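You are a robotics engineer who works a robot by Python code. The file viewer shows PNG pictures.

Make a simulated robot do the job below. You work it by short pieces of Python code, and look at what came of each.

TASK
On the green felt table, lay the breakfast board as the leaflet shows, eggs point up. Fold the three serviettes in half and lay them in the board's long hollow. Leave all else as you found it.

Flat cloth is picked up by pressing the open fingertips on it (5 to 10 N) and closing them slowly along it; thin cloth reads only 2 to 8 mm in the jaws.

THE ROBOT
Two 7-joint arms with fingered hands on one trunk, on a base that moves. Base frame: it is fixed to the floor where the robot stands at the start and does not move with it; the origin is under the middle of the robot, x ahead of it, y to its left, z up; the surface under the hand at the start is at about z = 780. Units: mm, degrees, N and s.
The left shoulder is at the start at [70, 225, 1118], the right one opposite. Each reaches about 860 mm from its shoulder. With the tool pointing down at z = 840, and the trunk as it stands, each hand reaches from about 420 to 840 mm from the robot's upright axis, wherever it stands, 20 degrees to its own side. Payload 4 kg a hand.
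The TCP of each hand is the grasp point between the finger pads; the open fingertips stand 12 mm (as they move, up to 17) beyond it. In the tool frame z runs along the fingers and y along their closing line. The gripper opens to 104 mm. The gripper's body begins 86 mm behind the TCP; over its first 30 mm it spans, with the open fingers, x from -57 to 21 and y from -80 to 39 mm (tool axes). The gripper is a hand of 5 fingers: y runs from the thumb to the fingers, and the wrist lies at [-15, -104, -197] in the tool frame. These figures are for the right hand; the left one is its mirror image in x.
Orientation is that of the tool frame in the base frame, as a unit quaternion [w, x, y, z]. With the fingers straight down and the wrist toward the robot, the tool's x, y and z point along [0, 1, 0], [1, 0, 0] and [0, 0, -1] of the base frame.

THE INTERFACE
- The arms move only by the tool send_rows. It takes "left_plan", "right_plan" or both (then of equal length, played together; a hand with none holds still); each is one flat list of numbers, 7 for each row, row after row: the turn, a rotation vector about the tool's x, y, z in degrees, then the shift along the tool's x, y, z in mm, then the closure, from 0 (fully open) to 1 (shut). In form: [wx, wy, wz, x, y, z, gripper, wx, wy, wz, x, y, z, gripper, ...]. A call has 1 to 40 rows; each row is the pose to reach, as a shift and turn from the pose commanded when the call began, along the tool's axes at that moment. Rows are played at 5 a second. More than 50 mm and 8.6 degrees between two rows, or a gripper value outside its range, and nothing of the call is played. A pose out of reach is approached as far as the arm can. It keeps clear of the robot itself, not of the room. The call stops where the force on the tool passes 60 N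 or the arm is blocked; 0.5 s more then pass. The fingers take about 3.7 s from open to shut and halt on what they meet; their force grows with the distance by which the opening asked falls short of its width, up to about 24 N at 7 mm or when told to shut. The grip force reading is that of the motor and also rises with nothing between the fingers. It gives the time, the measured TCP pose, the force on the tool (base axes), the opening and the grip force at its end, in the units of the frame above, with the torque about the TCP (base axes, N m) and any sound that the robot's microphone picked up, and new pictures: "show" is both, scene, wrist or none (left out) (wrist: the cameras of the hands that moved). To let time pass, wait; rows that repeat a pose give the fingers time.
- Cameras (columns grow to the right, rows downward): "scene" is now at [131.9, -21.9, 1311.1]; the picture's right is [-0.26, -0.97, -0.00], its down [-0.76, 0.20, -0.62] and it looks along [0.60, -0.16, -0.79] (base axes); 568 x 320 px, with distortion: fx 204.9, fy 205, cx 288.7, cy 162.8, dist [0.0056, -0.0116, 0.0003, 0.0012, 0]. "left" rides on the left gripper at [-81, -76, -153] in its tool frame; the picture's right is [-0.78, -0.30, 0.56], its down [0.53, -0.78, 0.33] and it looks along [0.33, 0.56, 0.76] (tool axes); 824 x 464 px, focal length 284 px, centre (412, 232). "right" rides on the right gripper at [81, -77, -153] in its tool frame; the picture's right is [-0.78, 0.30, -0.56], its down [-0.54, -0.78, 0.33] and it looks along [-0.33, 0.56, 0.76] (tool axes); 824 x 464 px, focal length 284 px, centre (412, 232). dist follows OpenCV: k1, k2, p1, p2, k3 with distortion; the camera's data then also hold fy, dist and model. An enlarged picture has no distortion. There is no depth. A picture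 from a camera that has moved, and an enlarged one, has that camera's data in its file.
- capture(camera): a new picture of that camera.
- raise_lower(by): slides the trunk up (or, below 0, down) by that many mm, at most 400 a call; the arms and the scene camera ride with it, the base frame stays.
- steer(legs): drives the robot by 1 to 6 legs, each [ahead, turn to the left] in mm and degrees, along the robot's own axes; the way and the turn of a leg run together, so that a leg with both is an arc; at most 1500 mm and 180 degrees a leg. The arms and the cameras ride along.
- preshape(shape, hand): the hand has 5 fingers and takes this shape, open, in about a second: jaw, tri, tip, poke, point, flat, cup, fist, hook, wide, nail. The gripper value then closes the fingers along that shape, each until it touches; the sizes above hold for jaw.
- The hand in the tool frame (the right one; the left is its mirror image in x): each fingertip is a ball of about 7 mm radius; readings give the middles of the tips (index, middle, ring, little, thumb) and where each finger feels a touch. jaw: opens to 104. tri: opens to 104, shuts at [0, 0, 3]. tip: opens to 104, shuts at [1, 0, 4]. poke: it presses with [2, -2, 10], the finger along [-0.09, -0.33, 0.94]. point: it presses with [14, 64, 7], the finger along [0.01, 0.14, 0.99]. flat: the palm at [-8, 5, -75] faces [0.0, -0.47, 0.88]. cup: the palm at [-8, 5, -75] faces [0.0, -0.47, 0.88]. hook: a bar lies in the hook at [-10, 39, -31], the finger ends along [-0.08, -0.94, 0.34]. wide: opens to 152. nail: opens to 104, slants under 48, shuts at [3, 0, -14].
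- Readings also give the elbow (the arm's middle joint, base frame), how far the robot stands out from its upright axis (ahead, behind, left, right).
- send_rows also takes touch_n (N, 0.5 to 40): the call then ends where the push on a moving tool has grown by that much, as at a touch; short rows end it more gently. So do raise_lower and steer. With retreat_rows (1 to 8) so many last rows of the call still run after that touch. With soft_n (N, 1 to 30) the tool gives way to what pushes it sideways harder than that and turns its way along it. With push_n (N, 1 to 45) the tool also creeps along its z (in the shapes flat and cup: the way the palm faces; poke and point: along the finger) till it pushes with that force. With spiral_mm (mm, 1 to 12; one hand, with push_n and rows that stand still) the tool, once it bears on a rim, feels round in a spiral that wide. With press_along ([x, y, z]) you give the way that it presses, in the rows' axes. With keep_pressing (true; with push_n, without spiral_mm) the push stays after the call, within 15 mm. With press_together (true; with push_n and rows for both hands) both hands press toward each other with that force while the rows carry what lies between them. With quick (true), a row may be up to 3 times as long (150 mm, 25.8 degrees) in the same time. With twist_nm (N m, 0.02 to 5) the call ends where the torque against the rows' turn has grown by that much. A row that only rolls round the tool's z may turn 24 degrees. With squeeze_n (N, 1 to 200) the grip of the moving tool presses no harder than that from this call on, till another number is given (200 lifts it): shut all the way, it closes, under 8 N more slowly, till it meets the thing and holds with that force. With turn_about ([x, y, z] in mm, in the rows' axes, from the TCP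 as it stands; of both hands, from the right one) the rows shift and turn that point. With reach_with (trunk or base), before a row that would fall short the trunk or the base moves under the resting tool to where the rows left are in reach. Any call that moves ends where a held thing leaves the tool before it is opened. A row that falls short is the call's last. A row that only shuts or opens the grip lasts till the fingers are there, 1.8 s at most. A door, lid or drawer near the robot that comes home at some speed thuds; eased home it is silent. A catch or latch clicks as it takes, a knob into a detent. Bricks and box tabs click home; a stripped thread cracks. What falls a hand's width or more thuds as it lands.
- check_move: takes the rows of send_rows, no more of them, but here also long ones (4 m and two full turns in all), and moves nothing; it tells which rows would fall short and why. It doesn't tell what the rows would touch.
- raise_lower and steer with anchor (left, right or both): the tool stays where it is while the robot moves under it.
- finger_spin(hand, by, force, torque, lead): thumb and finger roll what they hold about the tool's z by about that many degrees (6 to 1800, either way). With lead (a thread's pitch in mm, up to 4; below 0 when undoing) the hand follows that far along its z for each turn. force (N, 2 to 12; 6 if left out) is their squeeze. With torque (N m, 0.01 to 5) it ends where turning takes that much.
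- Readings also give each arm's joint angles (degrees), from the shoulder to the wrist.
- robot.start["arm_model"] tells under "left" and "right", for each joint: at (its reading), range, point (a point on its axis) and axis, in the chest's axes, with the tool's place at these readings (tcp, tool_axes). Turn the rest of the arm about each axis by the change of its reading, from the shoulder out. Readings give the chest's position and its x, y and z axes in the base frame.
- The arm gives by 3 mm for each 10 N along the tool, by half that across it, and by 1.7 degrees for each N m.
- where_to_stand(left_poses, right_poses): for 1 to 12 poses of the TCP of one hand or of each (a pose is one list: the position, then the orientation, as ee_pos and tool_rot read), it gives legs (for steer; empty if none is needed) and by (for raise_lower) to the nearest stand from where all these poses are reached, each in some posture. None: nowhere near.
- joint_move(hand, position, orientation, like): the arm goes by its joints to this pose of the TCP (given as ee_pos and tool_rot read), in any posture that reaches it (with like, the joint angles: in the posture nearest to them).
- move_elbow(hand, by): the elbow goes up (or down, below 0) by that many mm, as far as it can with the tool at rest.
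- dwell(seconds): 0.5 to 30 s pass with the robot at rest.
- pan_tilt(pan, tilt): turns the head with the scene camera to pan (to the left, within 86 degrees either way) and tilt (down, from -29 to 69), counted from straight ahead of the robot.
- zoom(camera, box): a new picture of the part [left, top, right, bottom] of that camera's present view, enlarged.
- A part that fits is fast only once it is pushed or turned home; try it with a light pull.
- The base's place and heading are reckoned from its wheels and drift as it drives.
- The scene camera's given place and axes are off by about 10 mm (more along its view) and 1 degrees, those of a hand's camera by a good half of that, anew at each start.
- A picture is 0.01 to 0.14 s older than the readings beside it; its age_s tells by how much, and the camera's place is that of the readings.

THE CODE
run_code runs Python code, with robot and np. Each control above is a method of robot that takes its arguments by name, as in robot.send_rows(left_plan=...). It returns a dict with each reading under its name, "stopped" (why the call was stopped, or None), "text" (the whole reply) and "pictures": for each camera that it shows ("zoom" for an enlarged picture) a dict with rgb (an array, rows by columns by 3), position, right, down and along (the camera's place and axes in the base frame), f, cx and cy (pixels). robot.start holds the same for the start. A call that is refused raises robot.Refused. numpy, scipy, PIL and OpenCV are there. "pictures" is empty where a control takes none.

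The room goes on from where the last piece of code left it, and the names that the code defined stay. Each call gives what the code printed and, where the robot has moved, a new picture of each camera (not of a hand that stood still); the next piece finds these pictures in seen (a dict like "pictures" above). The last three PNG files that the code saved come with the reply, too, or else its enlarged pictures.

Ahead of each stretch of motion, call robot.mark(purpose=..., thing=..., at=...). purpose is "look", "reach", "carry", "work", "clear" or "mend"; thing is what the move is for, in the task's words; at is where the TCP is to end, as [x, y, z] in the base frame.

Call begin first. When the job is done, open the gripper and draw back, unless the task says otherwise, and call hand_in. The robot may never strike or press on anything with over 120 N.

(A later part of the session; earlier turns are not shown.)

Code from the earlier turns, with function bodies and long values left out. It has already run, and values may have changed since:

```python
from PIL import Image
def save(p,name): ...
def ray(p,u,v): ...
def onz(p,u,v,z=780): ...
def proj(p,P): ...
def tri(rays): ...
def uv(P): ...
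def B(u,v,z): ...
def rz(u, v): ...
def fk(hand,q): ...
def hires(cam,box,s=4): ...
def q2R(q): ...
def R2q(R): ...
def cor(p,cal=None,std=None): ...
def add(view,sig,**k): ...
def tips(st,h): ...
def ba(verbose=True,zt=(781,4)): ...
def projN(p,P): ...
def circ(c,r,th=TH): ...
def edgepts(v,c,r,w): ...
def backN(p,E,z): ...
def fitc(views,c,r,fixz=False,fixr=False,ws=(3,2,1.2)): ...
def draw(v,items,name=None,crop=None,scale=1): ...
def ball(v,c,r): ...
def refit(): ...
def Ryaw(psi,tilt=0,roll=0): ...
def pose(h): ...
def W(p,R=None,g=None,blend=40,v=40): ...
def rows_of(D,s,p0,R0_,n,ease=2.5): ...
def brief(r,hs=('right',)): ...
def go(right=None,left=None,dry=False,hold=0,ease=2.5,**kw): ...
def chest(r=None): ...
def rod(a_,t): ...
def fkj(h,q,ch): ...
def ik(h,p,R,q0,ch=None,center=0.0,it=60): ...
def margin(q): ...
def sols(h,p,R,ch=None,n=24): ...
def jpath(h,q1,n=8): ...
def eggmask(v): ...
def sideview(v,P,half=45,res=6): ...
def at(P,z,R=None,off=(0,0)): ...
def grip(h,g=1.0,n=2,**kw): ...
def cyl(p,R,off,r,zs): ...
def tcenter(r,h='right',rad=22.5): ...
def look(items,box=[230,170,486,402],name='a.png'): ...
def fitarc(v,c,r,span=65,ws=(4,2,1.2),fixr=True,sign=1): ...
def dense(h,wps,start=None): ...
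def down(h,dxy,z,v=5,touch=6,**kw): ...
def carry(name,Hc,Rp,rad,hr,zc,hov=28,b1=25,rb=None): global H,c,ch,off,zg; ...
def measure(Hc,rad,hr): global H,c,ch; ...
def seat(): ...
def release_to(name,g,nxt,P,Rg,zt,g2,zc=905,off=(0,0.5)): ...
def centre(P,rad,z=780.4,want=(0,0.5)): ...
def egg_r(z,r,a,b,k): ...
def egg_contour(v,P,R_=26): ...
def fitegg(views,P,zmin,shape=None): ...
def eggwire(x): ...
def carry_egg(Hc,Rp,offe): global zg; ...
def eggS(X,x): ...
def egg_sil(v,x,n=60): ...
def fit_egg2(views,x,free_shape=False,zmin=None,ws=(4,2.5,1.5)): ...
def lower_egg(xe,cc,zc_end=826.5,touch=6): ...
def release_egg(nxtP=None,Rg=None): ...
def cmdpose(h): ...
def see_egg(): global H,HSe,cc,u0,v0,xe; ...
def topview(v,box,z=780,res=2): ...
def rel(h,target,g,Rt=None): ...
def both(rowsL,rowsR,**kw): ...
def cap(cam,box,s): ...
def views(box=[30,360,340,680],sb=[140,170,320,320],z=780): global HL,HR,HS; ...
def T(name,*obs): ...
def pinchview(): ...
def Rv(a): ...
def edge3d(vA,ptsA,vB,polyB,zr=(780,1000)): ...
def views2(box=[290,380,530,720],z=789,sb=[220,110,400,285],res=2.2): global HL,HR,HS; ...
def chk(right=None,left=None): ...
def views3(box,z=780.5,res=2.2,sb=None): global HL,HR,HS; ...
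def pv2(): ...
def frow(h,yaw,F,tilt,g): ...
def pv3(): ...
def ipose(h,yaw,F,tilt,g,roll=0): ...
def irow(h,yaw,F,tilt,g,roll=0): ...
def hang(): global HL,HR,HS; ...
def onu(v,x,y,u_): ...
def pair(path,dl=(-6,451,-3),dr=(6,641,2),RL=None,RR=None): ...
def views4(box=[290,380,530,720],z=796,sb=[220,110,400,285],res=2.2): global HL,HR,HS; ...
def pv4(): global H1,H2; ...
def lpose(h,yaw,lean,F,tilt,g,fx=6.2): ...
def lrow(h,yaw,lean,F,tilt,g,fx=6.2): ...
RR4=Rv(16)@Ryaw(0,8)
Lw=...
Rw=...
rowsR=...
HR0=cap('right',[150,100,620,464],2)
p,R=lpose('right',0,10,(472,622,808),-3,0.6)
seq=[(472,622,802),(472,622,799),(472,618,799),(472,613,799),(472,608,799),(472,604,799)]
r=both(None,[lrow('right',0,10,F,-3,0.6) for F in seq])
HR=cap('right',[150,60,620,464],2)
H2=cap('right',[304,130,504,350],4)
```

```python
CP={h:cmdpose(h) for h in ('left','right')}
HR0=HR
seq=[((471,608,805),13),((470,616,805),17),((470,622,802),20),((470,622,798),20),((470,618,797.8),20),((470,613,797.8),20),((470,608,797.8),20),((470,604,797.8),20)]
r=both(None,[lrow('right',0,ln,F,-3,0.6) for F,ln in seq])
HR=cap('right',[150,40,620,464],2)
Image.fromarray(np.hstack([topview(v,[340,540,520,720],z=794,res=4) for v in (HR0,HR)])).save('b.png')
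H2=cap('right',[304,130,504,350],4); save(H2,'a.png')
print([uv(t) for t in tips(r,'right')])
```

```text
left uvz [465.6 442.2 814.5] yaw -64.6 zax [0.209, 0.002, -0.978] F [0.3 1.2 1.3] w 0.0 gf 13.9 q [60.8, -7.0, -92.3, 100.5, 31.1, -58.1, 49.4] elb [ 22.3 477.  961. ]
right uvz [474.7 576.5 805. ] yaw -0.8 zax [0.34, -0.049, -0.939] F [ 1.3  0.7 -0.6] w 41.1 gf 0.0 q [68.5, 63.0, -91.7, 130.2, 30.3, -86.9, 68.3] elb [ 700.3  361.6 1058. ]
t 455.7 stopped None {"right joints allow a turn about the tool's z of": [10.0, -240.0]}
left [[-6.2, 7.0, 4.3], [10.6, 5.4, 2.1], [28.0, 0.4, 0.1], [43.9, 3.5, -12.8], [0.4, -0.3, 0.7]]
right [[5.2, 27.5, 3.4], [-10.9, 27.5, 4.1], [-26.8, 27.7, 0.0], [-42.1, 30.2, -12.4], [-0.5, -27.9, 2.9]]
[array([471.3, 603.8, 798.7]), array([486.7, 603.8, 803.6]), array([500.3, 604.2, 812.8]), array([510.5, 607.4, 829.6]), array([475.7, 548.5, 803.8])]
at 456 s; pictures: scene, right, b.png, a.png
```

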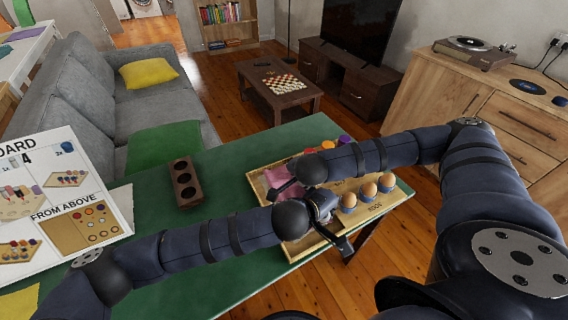

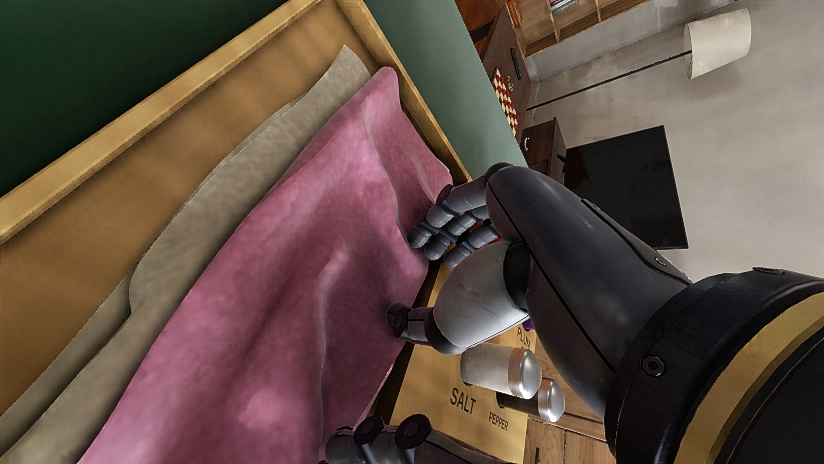

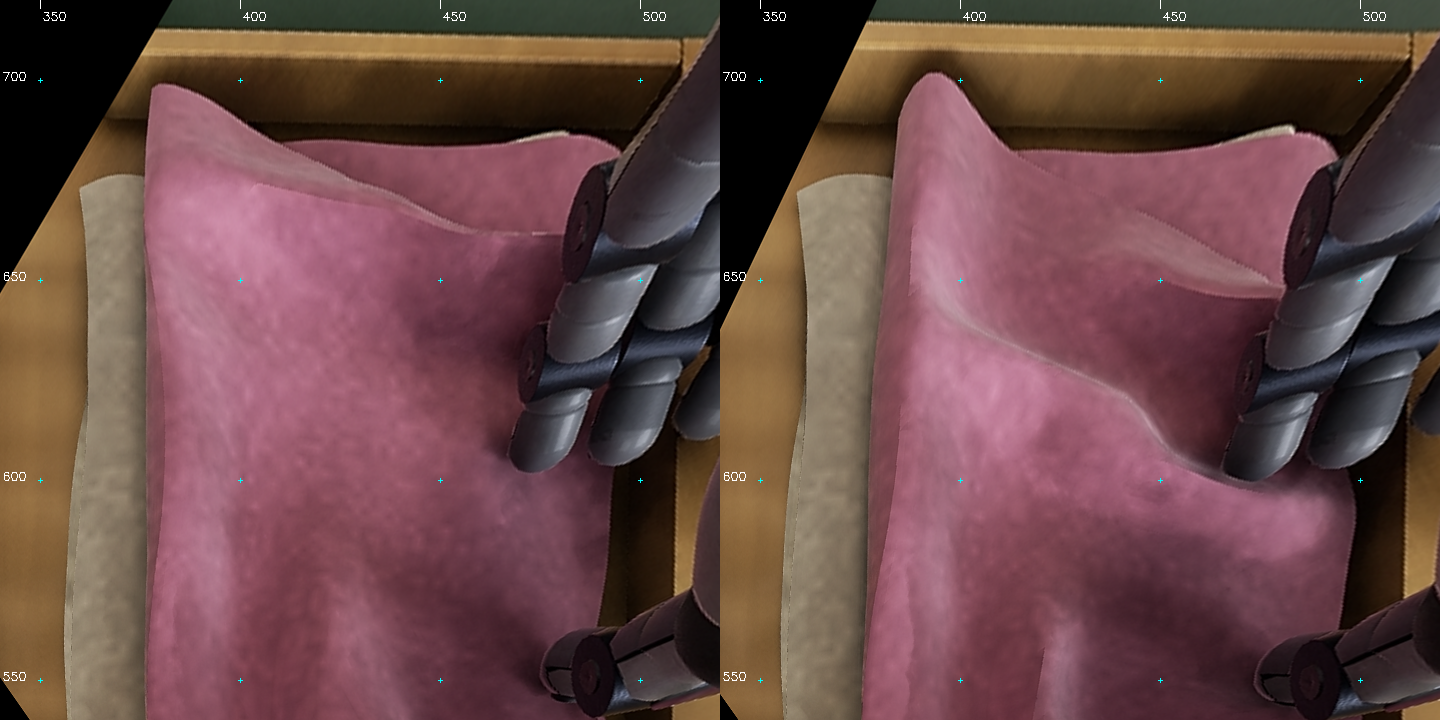

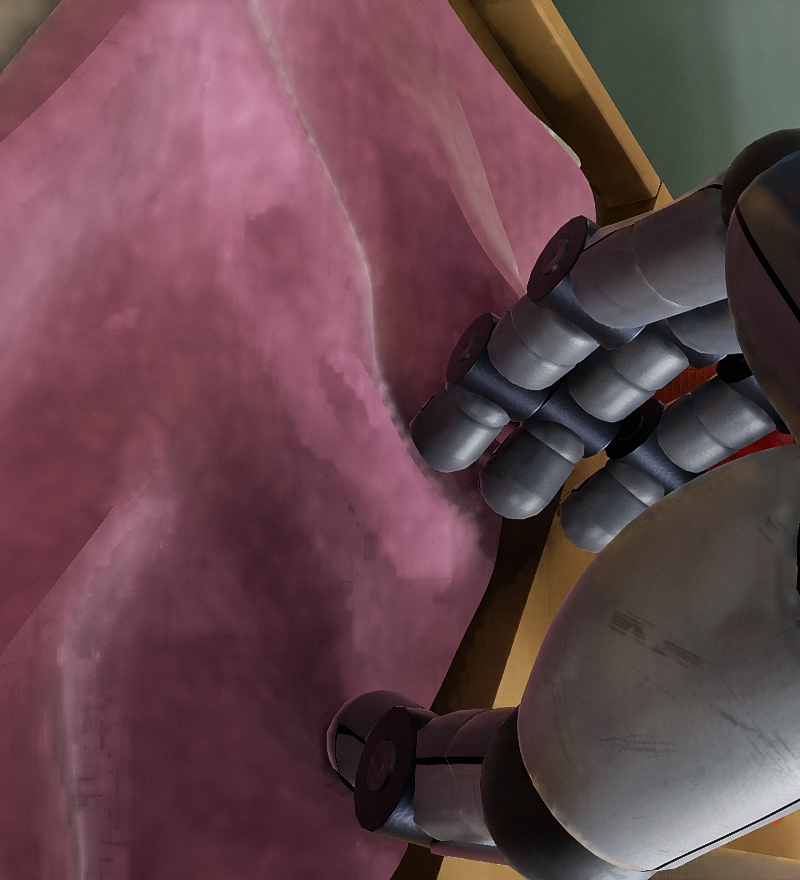

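```python
CP={h:cmdpose(h) for h in ('left','right')}
seq=[((470,599,797.8),20),((470,594,797.8),20),((470,590,797.8),20),((470,590,803),20),((468,594,815),20),((465,608,826),20),((464,625,832),20),((464,634,834),20)]
r=both(None,[lrow('right',0,ln,F,-3,0.6) for F,ln in seq])
HR=cap('right',[150,40,620,464],2); HS=cap('scene',[250,140,320,200],10)
Image.fromarray(np.hstack([topview(v,[340,540,520,720],z=794,res=4) for v in (HS,HR)])).save('b.png')
H2=cap('right',[304,150,504,370],4); save(H2,'a.png')
```

```text
left uvz [465.7 442.3 814.5] yaw -64.6 zax [0.209, 0.002, -0.978] F [ 0.6 -0.   2.2] w 0.0 gf 14.5 q [60.9, -7.0, -92.2, 100.6, 31.1, -58.2, 49.4] elb [ 23.3 477.3 961. ]
right uvz [467.7 606.3 842. ] yaw -0.9 zax [0.34, -0.053, -0.939] F [-0.1 -0.1 -1.7] w 41.1 gf 0.1 q [74.2, 60.4, -88.7, 126.9, 37.7, -88.9, 64.1] elb [ 691.5  378.9 1071. ]
t 457.6 stopped None {"right joints allow a turn about the tool's z of": [100.0, -230.0]}
left [[-6.2, 7.0, 4.3], [10.6, 5.4, 2.1], [28.0, 0.4, 0.1], [43.9, 3.5, -12.8], [0.4, -0.3, 0.7]]
right [[5.9, 27.8, 4.0], [-10.9, 27.5, 4.1], [-26.8, 27.7, 0.0], [-42.1, 30.2, -12.4], [-0.5, -27.9, 2.9]]
at 458 s; pictures: scene, right, b.png, a.png
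```

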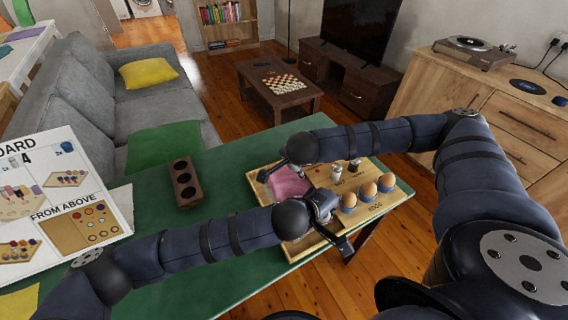

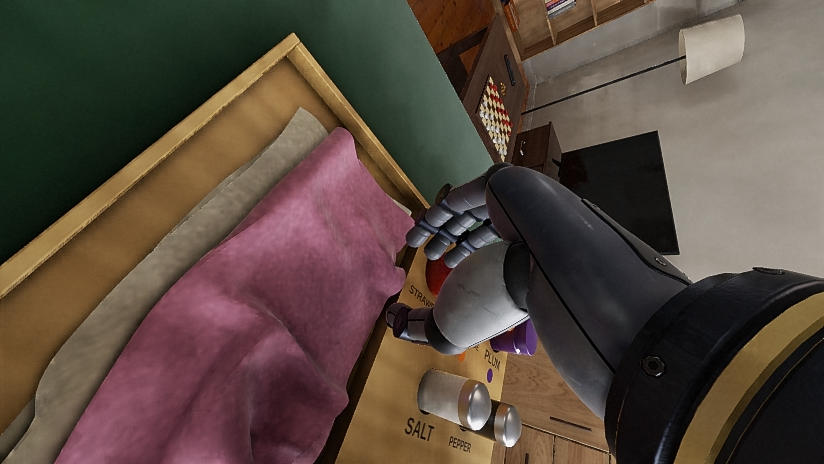

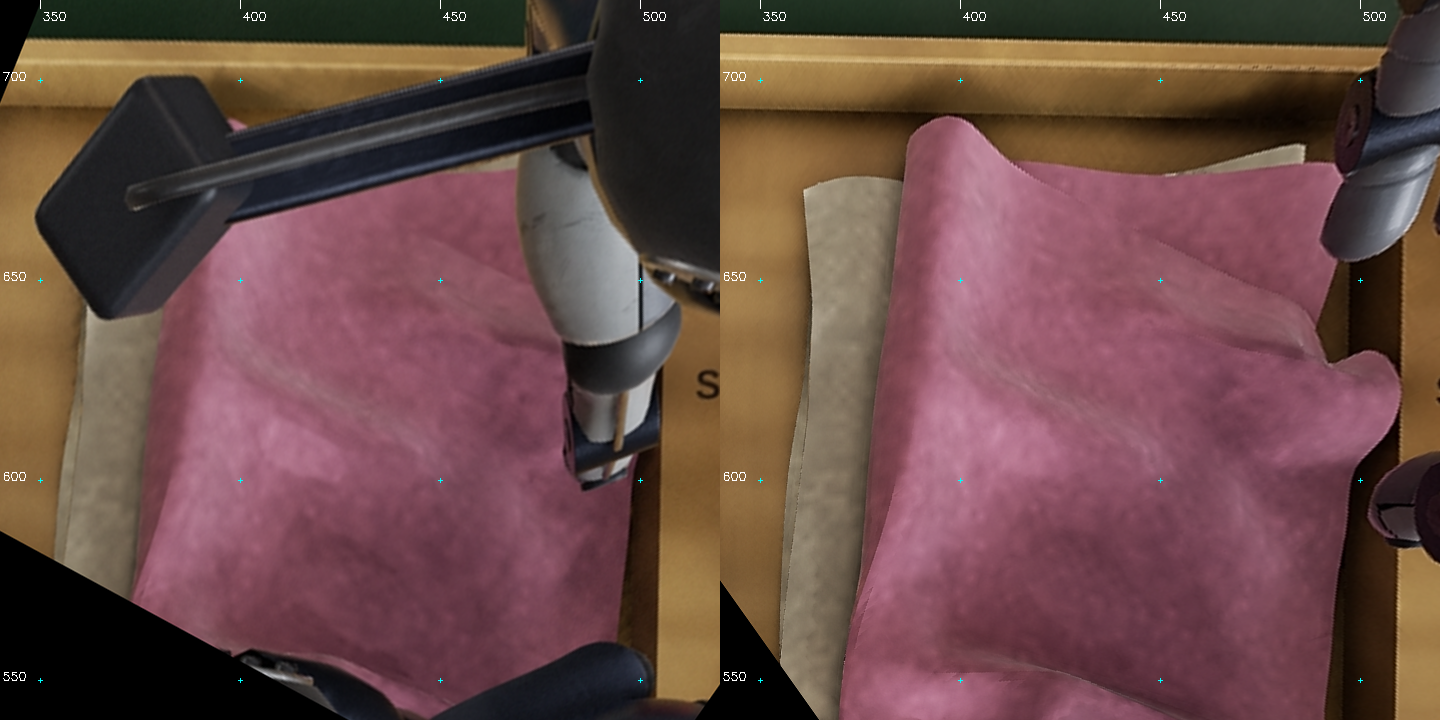

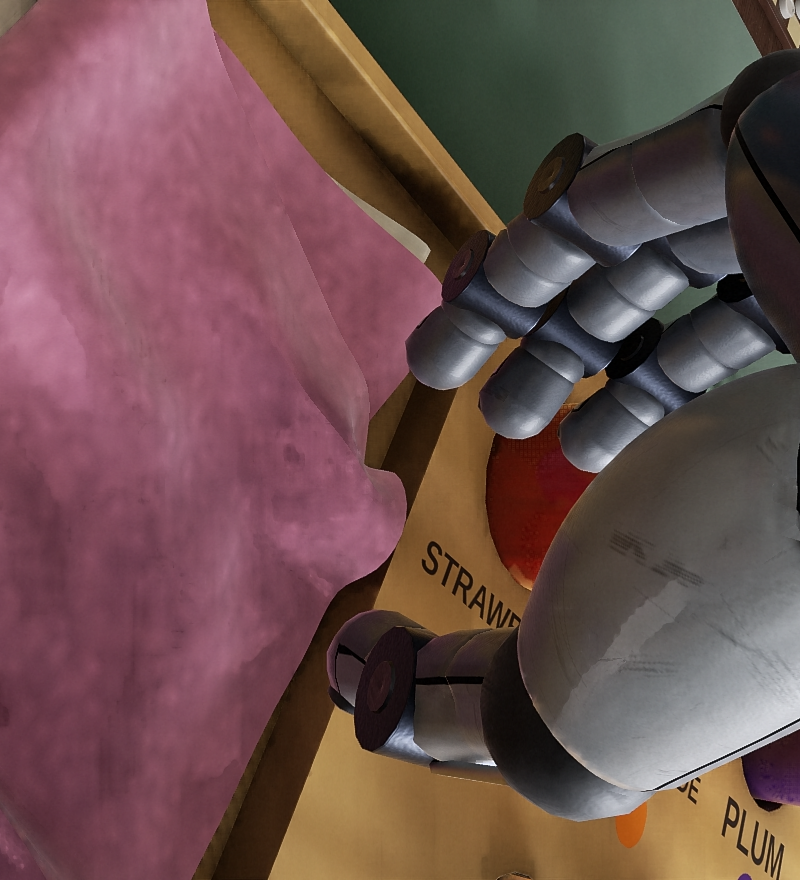

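```python
CP={h:cmdpose(h) for h in ('left','right')}
robot.mark(purpose='mend',thing='pink serviette far corner',at=B(478,645,805).tolist())
seq=[(469,637,822),(473,637,810),(474,636,802),(474,636,797.8),(474,640,797.8),(474.5,645,797.8),(475,651,797.8),(475.5,657,797.8),(476,662,797.8)]
r=both(None,[lrow('right',0,22,F,-3,0.6) for F in seq])
HR=cap('right',[150,40,620,464],2); HS=cap('scene',[250,140,320,200],10)
Image.fromarray(np.hstack([topview(v,[340,540,520,720],z=794,res=4) for v in (HS,HR)])).save('b.png')
H2=cap('right',[304,150,504,370],4); save(H2,'a.png')
```

```text
left uvz [465.6 442.2 814.6] yaw -64.6 zax [0.209, 0.002, -0.978] F [1.5 1.7 0.7] w 0.0 gf 14.4 q [60.9, -7.0, -92.2, 100.6, 31.2, -58.2, 49.4] elb [ 23.3 477.3 960. ]
right uvz [479.7 634.6 805.3] yaw -1.2 zax [0.376, -0.051, -0.925] F [-0.5  0.1 -0.5] w 41.1 gf 0.1 q [72.4, 57.6, -92.4, 118.9, 33.1, -84.0, 63.1] elb [ 682.3  389.9 1060. ]
t 459.9 stopped None {"right joints allow a turn about the tool's z of": [110.0, -220.0]}
left [[-6.2, 7.0, 4.3], [10.6, 5.4, 2.1], [28.0, 0.4, 0.1], [43.9, 3.5, -12.8], [0.4, -0.3, 0.7]]
right [[5.9, 26.6, 3.5], [-10.9, 27.5, 4.1], [-26.8, 27.7, 0.0], [-42.1, 30.2, -12.4], [-0.5, -27.9, 2.9]]
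at 460 s; pictures: scene, right, b.png, a.png
```

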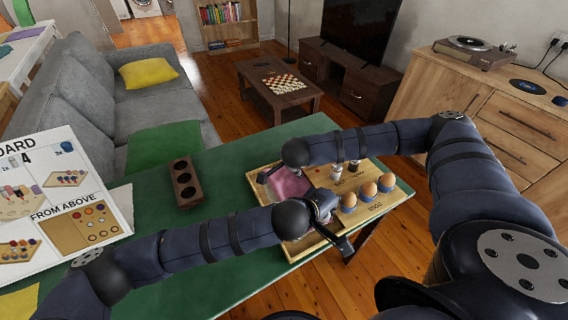

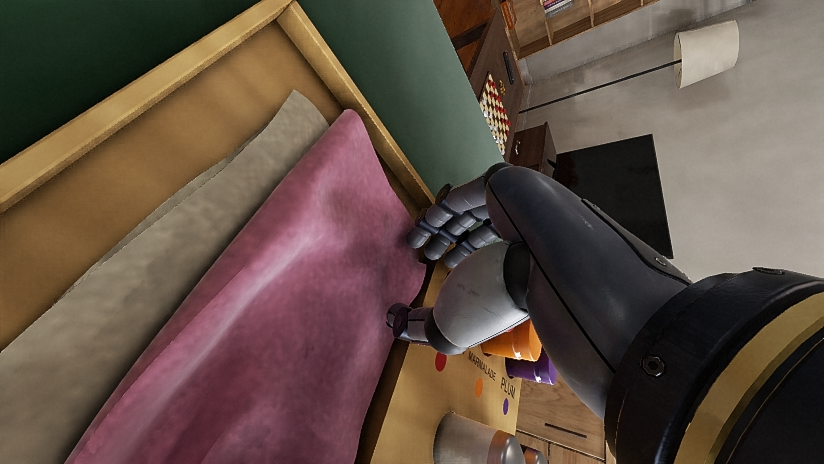

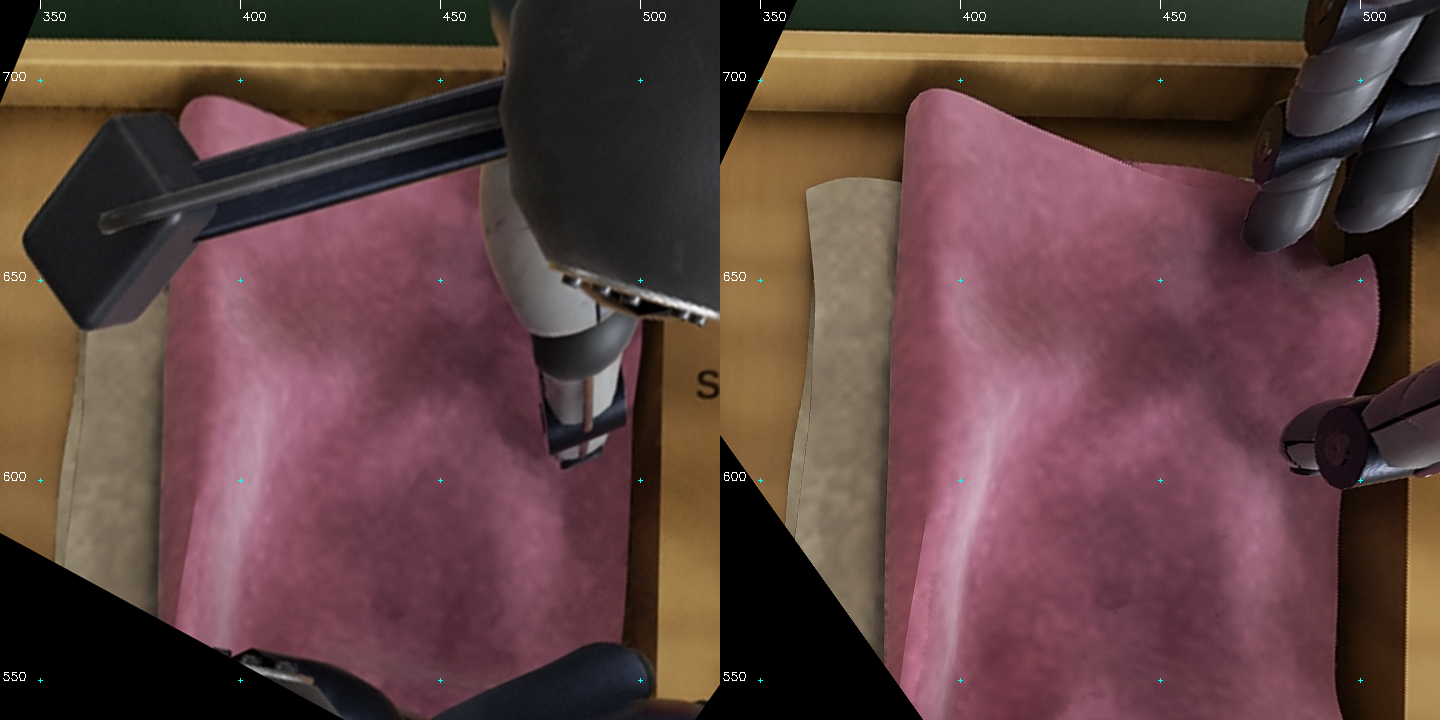

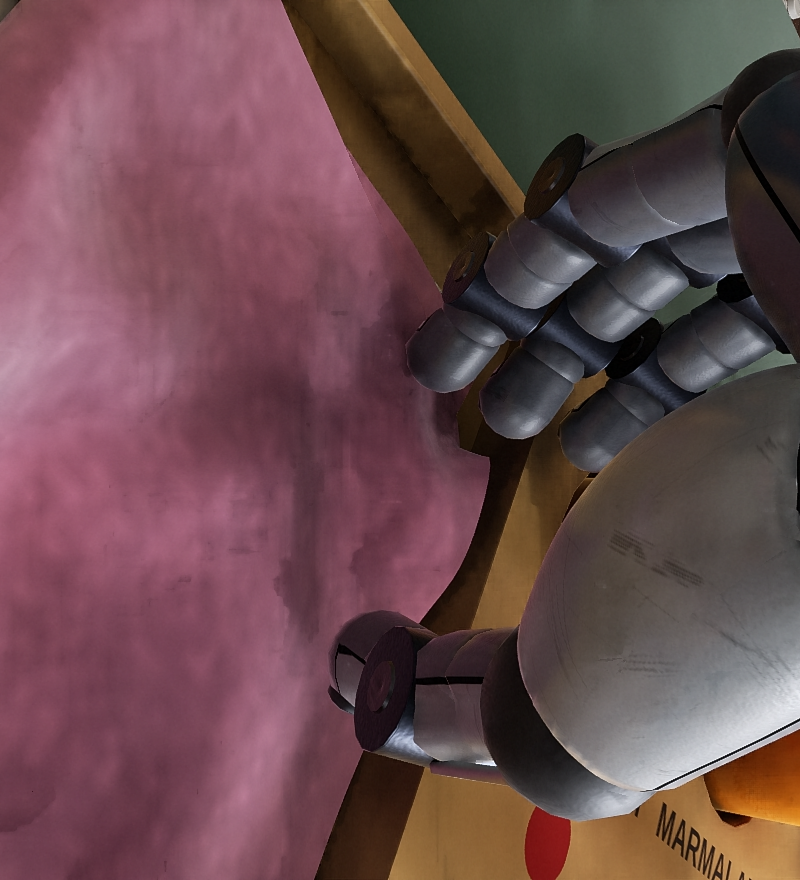

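```python
CP={h:cmdpose(h) for h in ('left','right')}
seq=[(476,666,797.8),(476,670,797.8),(476,673,797.8),(476,673,801),(474,673,810),(468,672,824),(460,670,840),(455,670,850)]
rowsR=[lrow('right',0,22,F,-3,0.6) for F in seq]
rowsL=[rel('left',B(*p),g) for p,g in [((467,440,813),1.0),((468,439,811),1.0),((468,439,810),1.0),((468,439,810),0.93),((468,439,811),0.86),((468,439,814),0.79),((466,439,824),0.76),((462,439,836),0.76)]]
r=both(rowsL,rowsR)
views4(); pv4()
```

```text
left uvz [461.6 439.  836.2] yaw -64.6 zax [0.209, 0.002, -0.978] F [ 1.1 -0.7  0.4] w 22.6 gf 0.0 q [62.4, -6.9, -90.2, 103.3, 32.9, -61.2, 49.6] elb [ 22.2 481.1 968. ]
right uvz [458.1 642.3 857.2] yaw -1.0 zax [0.375, -0.047, -0.926] F [ 1.  -0.8 -2.7] w 40.0 gf 0.1 q [77.0, 54.7, -87.8, 120.1, 39.5, -90.9, 60.7] elb [ 671.6  406.7 1073. ]
t 462.1 stopped None {"left joints allow a turn about the tool's z of": [50.0, -30.0], "right joints allow a turn about the tool's z of": [110.0, -220.0]}
left [[-6.0, 19.9, 4.1], [10.3, 19.9, 4.0], [27.9, 19.7, -0.3], [42.1, 22.2, -11.3], [-0.4, -19.8, 2.3]]
right [[6.1, 27.4, 3.9], [-10.9, 27.5, 4.1], [-26.8, 27.7, 0.0], [-42.1, 30.2, -12.4], [-0.5, -27.9, 2.9]]
at 462 s; pictures: scene, right, left, a.png, b.png, c.png
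```

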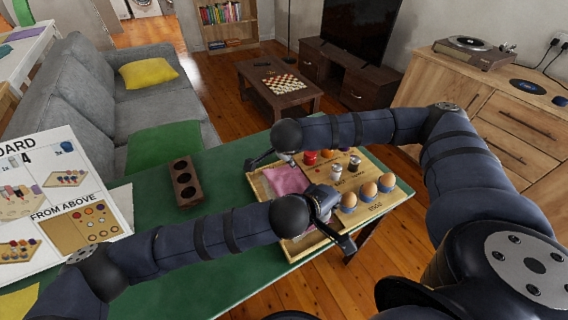

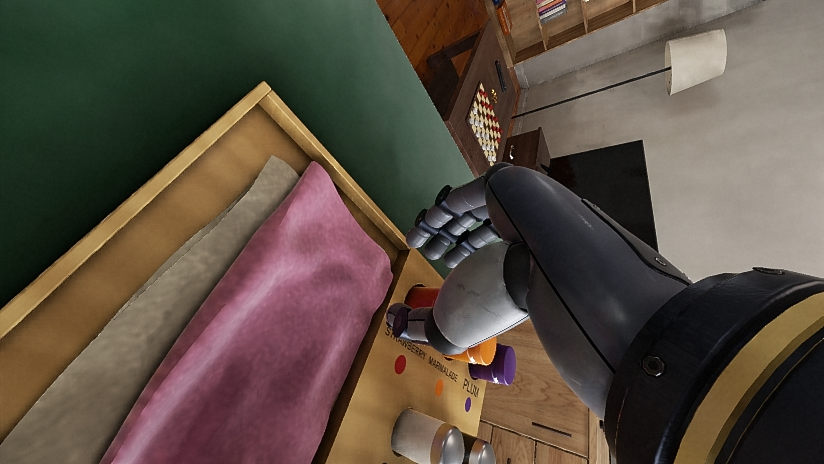

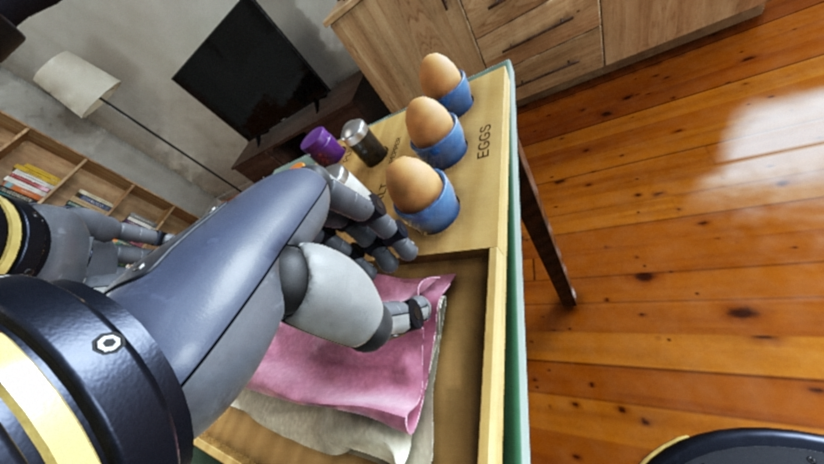

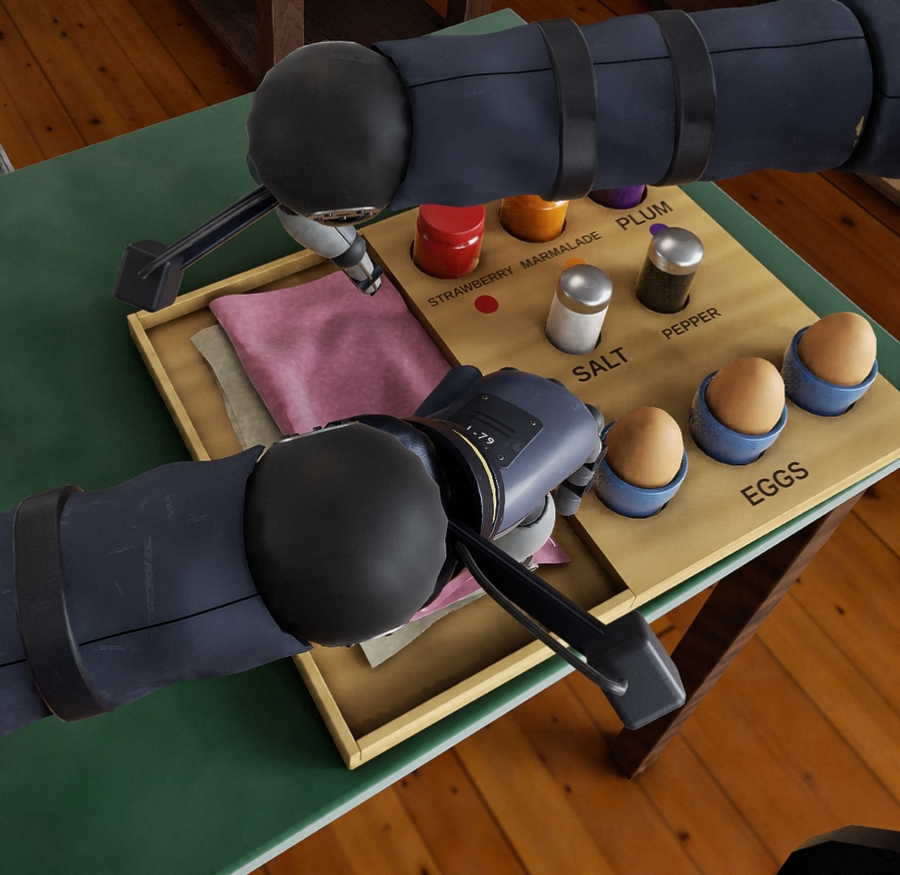

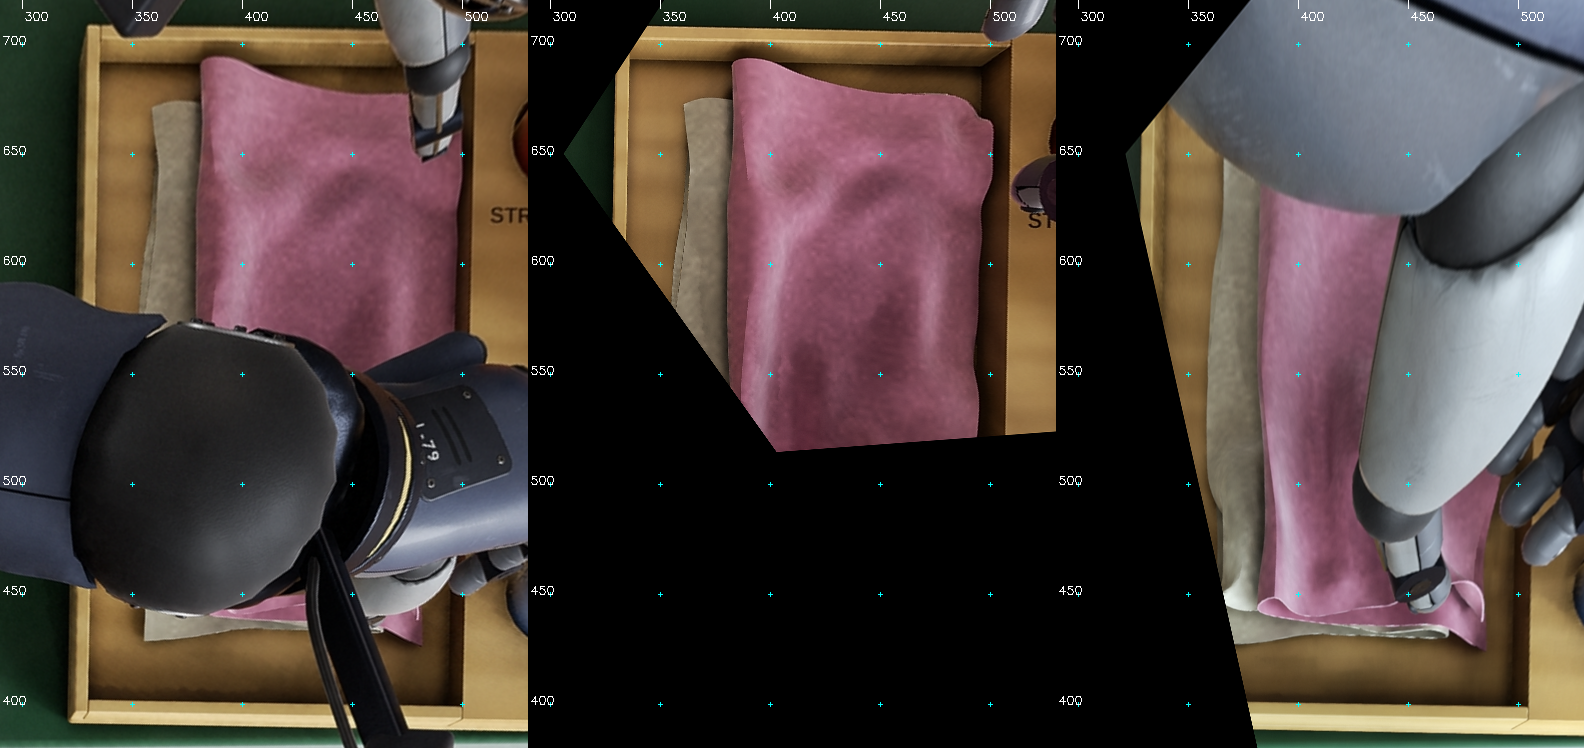

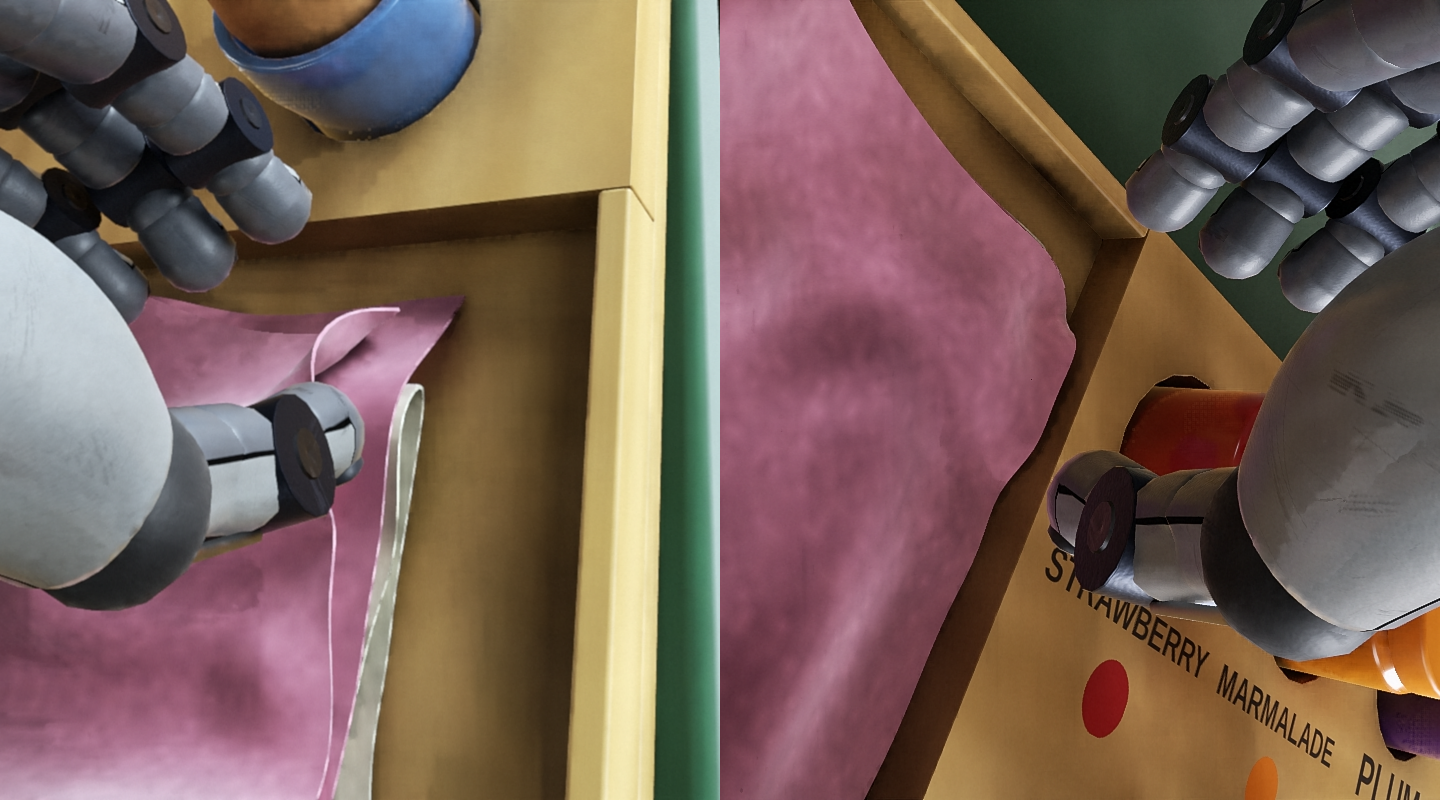

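```python
robot.mark(purpose='reach',thing='yellow serviette',at=B(-288,514,806).tolist())
LY=Ryaw(-90,-1.5)
r=go(left=[W(B(420,445,890),Ryaw(-75),0.7,blend=40,v=35),W(B(50,500,890),Ryaw(-90),0.5,blend=80,v=45),W(B(-270,514,860),LY,0.45,blend=35,v=40),W(B(-288,514,806),LY,0.45,v=25)],
     right=[W(B(430,635,895),Ryaw(0),0.6,blend=30,v=20),W(B(140,610,885),Ryaw(-15),0.4,v=20)])
HL=cap('left',[204,100,674,464],2); HS=cap('scene',[220,110,400,285],5); save(HS,'a.png')
Image.fromarray(np.hstack([topview(HL,[-420,360,-150,680],z=780.5,res=2.4),topview(HS,[290,390,530,710],z=798,res=2.4)])).save('b.png')
```

```text
right uvz [139.5 610.3 884.9] yaw -14.7 zax [0.001, -0.001, -1.0] F [ 1.5  1.4 -1.6] w 61.8 gf 0.0 q [83.2, 7.8, -89.9, 104.7, 48.3, -104.2, 107.8] elb [ 437.2  528.2 1080. ]
left uvz [-288.6  514.3  805.2] yaw -89.9 zax [-0.024, -0.001, -1.0] F [0.8 1.2 2. ] w 55.9 gf 0.1 q [61.4, 84.3, -78.7, 83.9, 125.7, -76.9, -101.4] elb [-359.8  233.8 1098. ]
t 467.2 stopped None {"left joints allow a turn about the tool's z of": [100.0, -70.0], "right joints allow a turn about the tool's z of": [80.0, -250.0]}
at 467 s; pictures: scene, right, left, a.png, b.png
```

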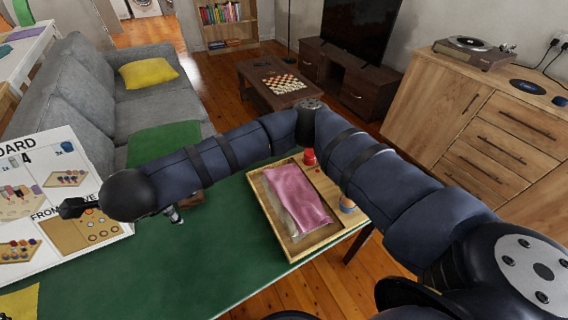

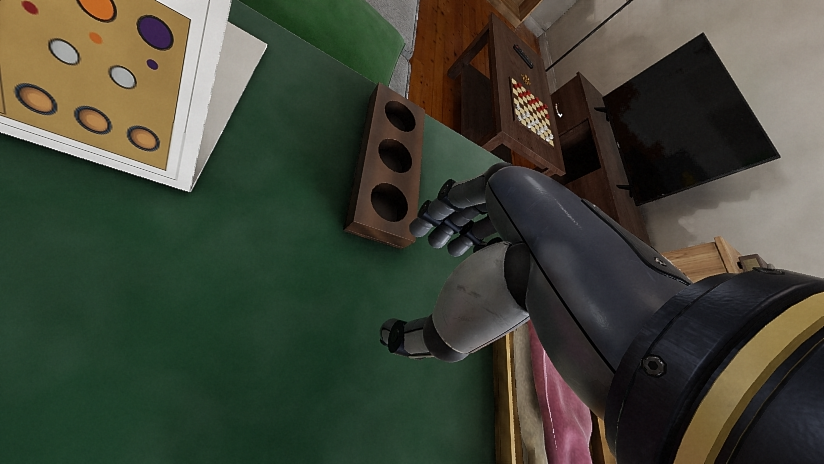

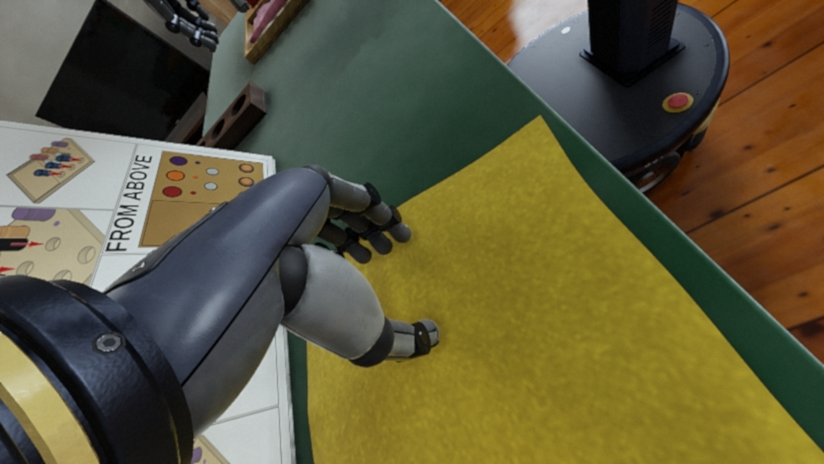

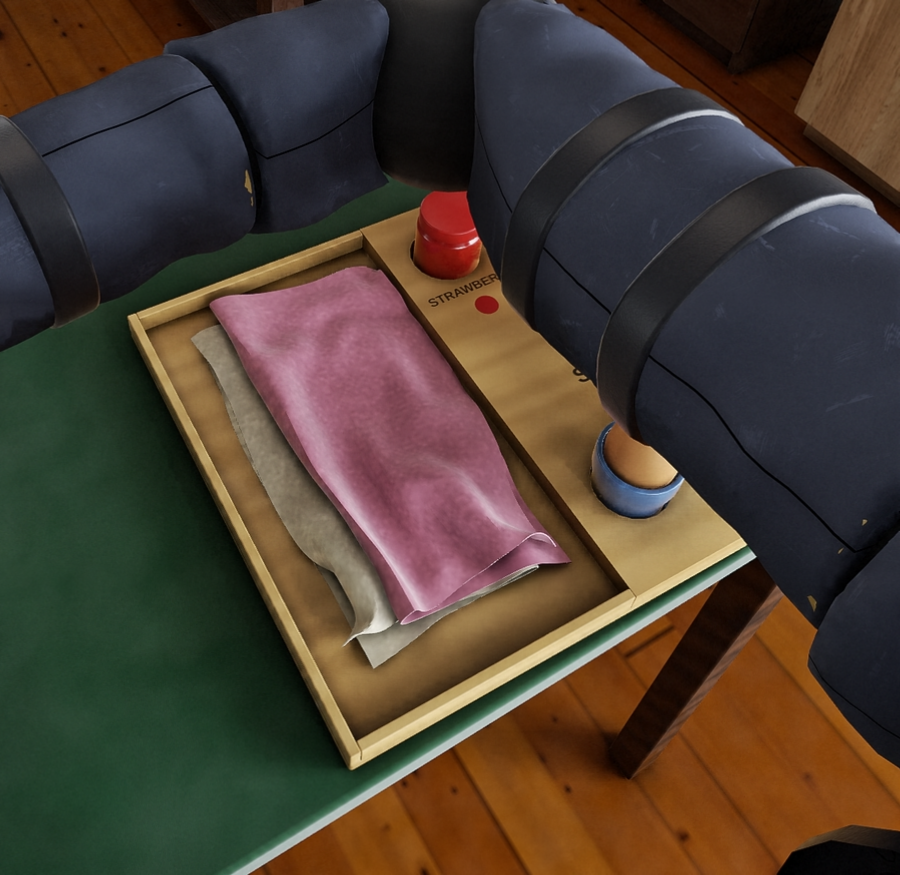

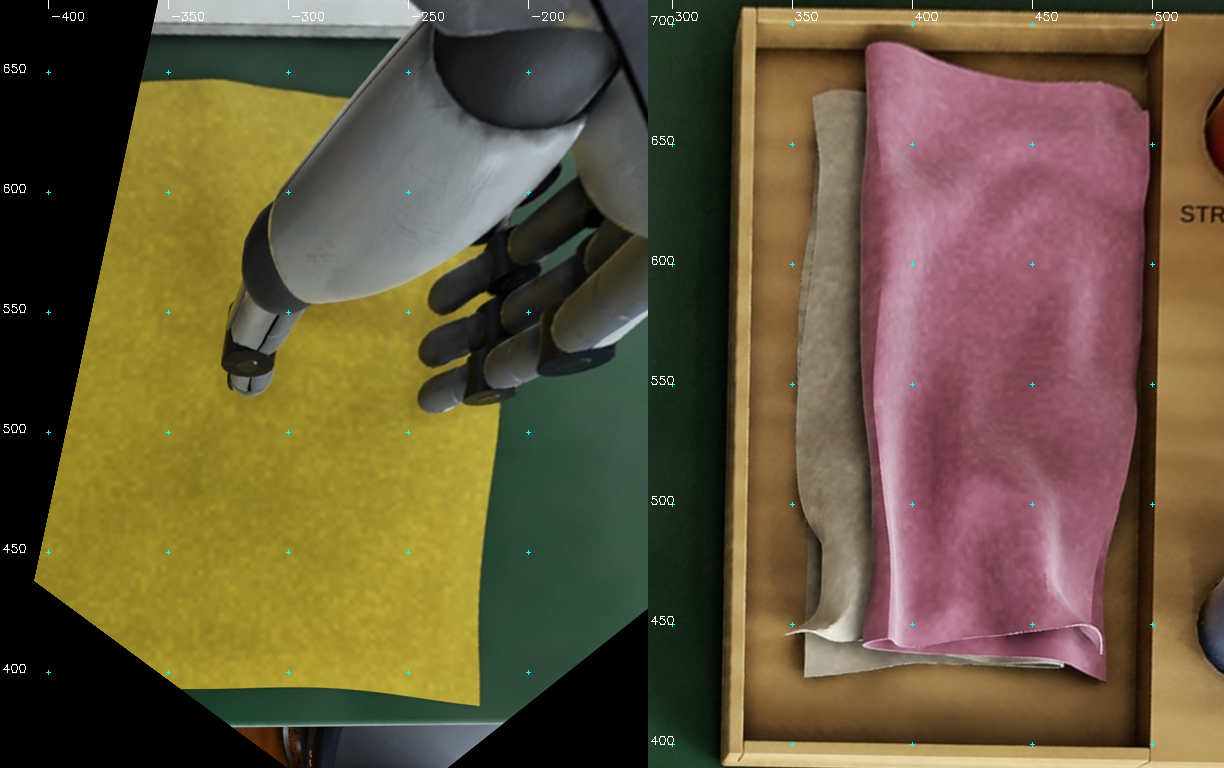

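```python
CP={h:cmdpose(h) for h in ('left','right')}
robot.mark(purpose='carry',thing='yellow serviette',at=B(-16,519,792).tolist())
rows=[frow('left',-90,(-243,514,794),-1.5,0.45),frow('left',-90,(-241,514,789),-1.5,0.45),frow('left',-90,(-241,514,786.9),-1.5,0.45)]
n=16; t=np.arange(1,n+1)/n; s=t*t*(3-2*t)*0.5+t*0.5
rows+=[frow('left',-90,(-241+260*k,514+6*k,786.9),-1.5,0.45) for k in s]
r=both(rows,None)
HS=cap('scene',[20,170,220,320],5); save(HS,'a.png')
HL=cap('left',[204,60,824,464],2); HR=cap('right',[0,60,620,464],2)
Image.fromarray(np.hstack([topview(v,[-230,360,100,680],z=780.5,res=1.7) for v in (HS,HR,HL)])).save('b.png')
```

```text
left uvz [-16.7 520.3 792.9] yaw -89.8 zax [-0.024, 0.001, -1.0] F [-2.5  0.8  4.5] w 56.7 gf 0.0 q [67.1, 67.3, -86.8, 115.7, 102.5, -53.0, -53.3] elb [-331.7  322.1 1064. ]
right uvz [139.7 610.  885. ] yaw -14.7 zax [0.001, -0.001, -1.0] F [ 0.7  1.1 -1.6] w 61.8 gf 0.0 q [83.1, 7.9, -89.9, 104.8, 48.3, -104.1, 107.8] elb [ 437.2  528.2 1080. ]
t 471.4 stopped None {"left joints allow a turn about the tool's z of": [130.0, -170.0]}
left [[-5.4, 35.3, 3.7], [11.1, 36.1, 4.6], [28.0, 35.3, -0.3], [42.9, 38.3, -11.2], [-0.2, -36.4, 2.6]]
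right [[6.1, 37.2, 4.6], [-10.7, 37.5, 3.7], [-27.3, 38.0, -0.5], [-42.0, 40.7, -12.0], [0.8, -39.0, 3.3]]
at 472 s; pictures: scene, left, a.png, b.png
```

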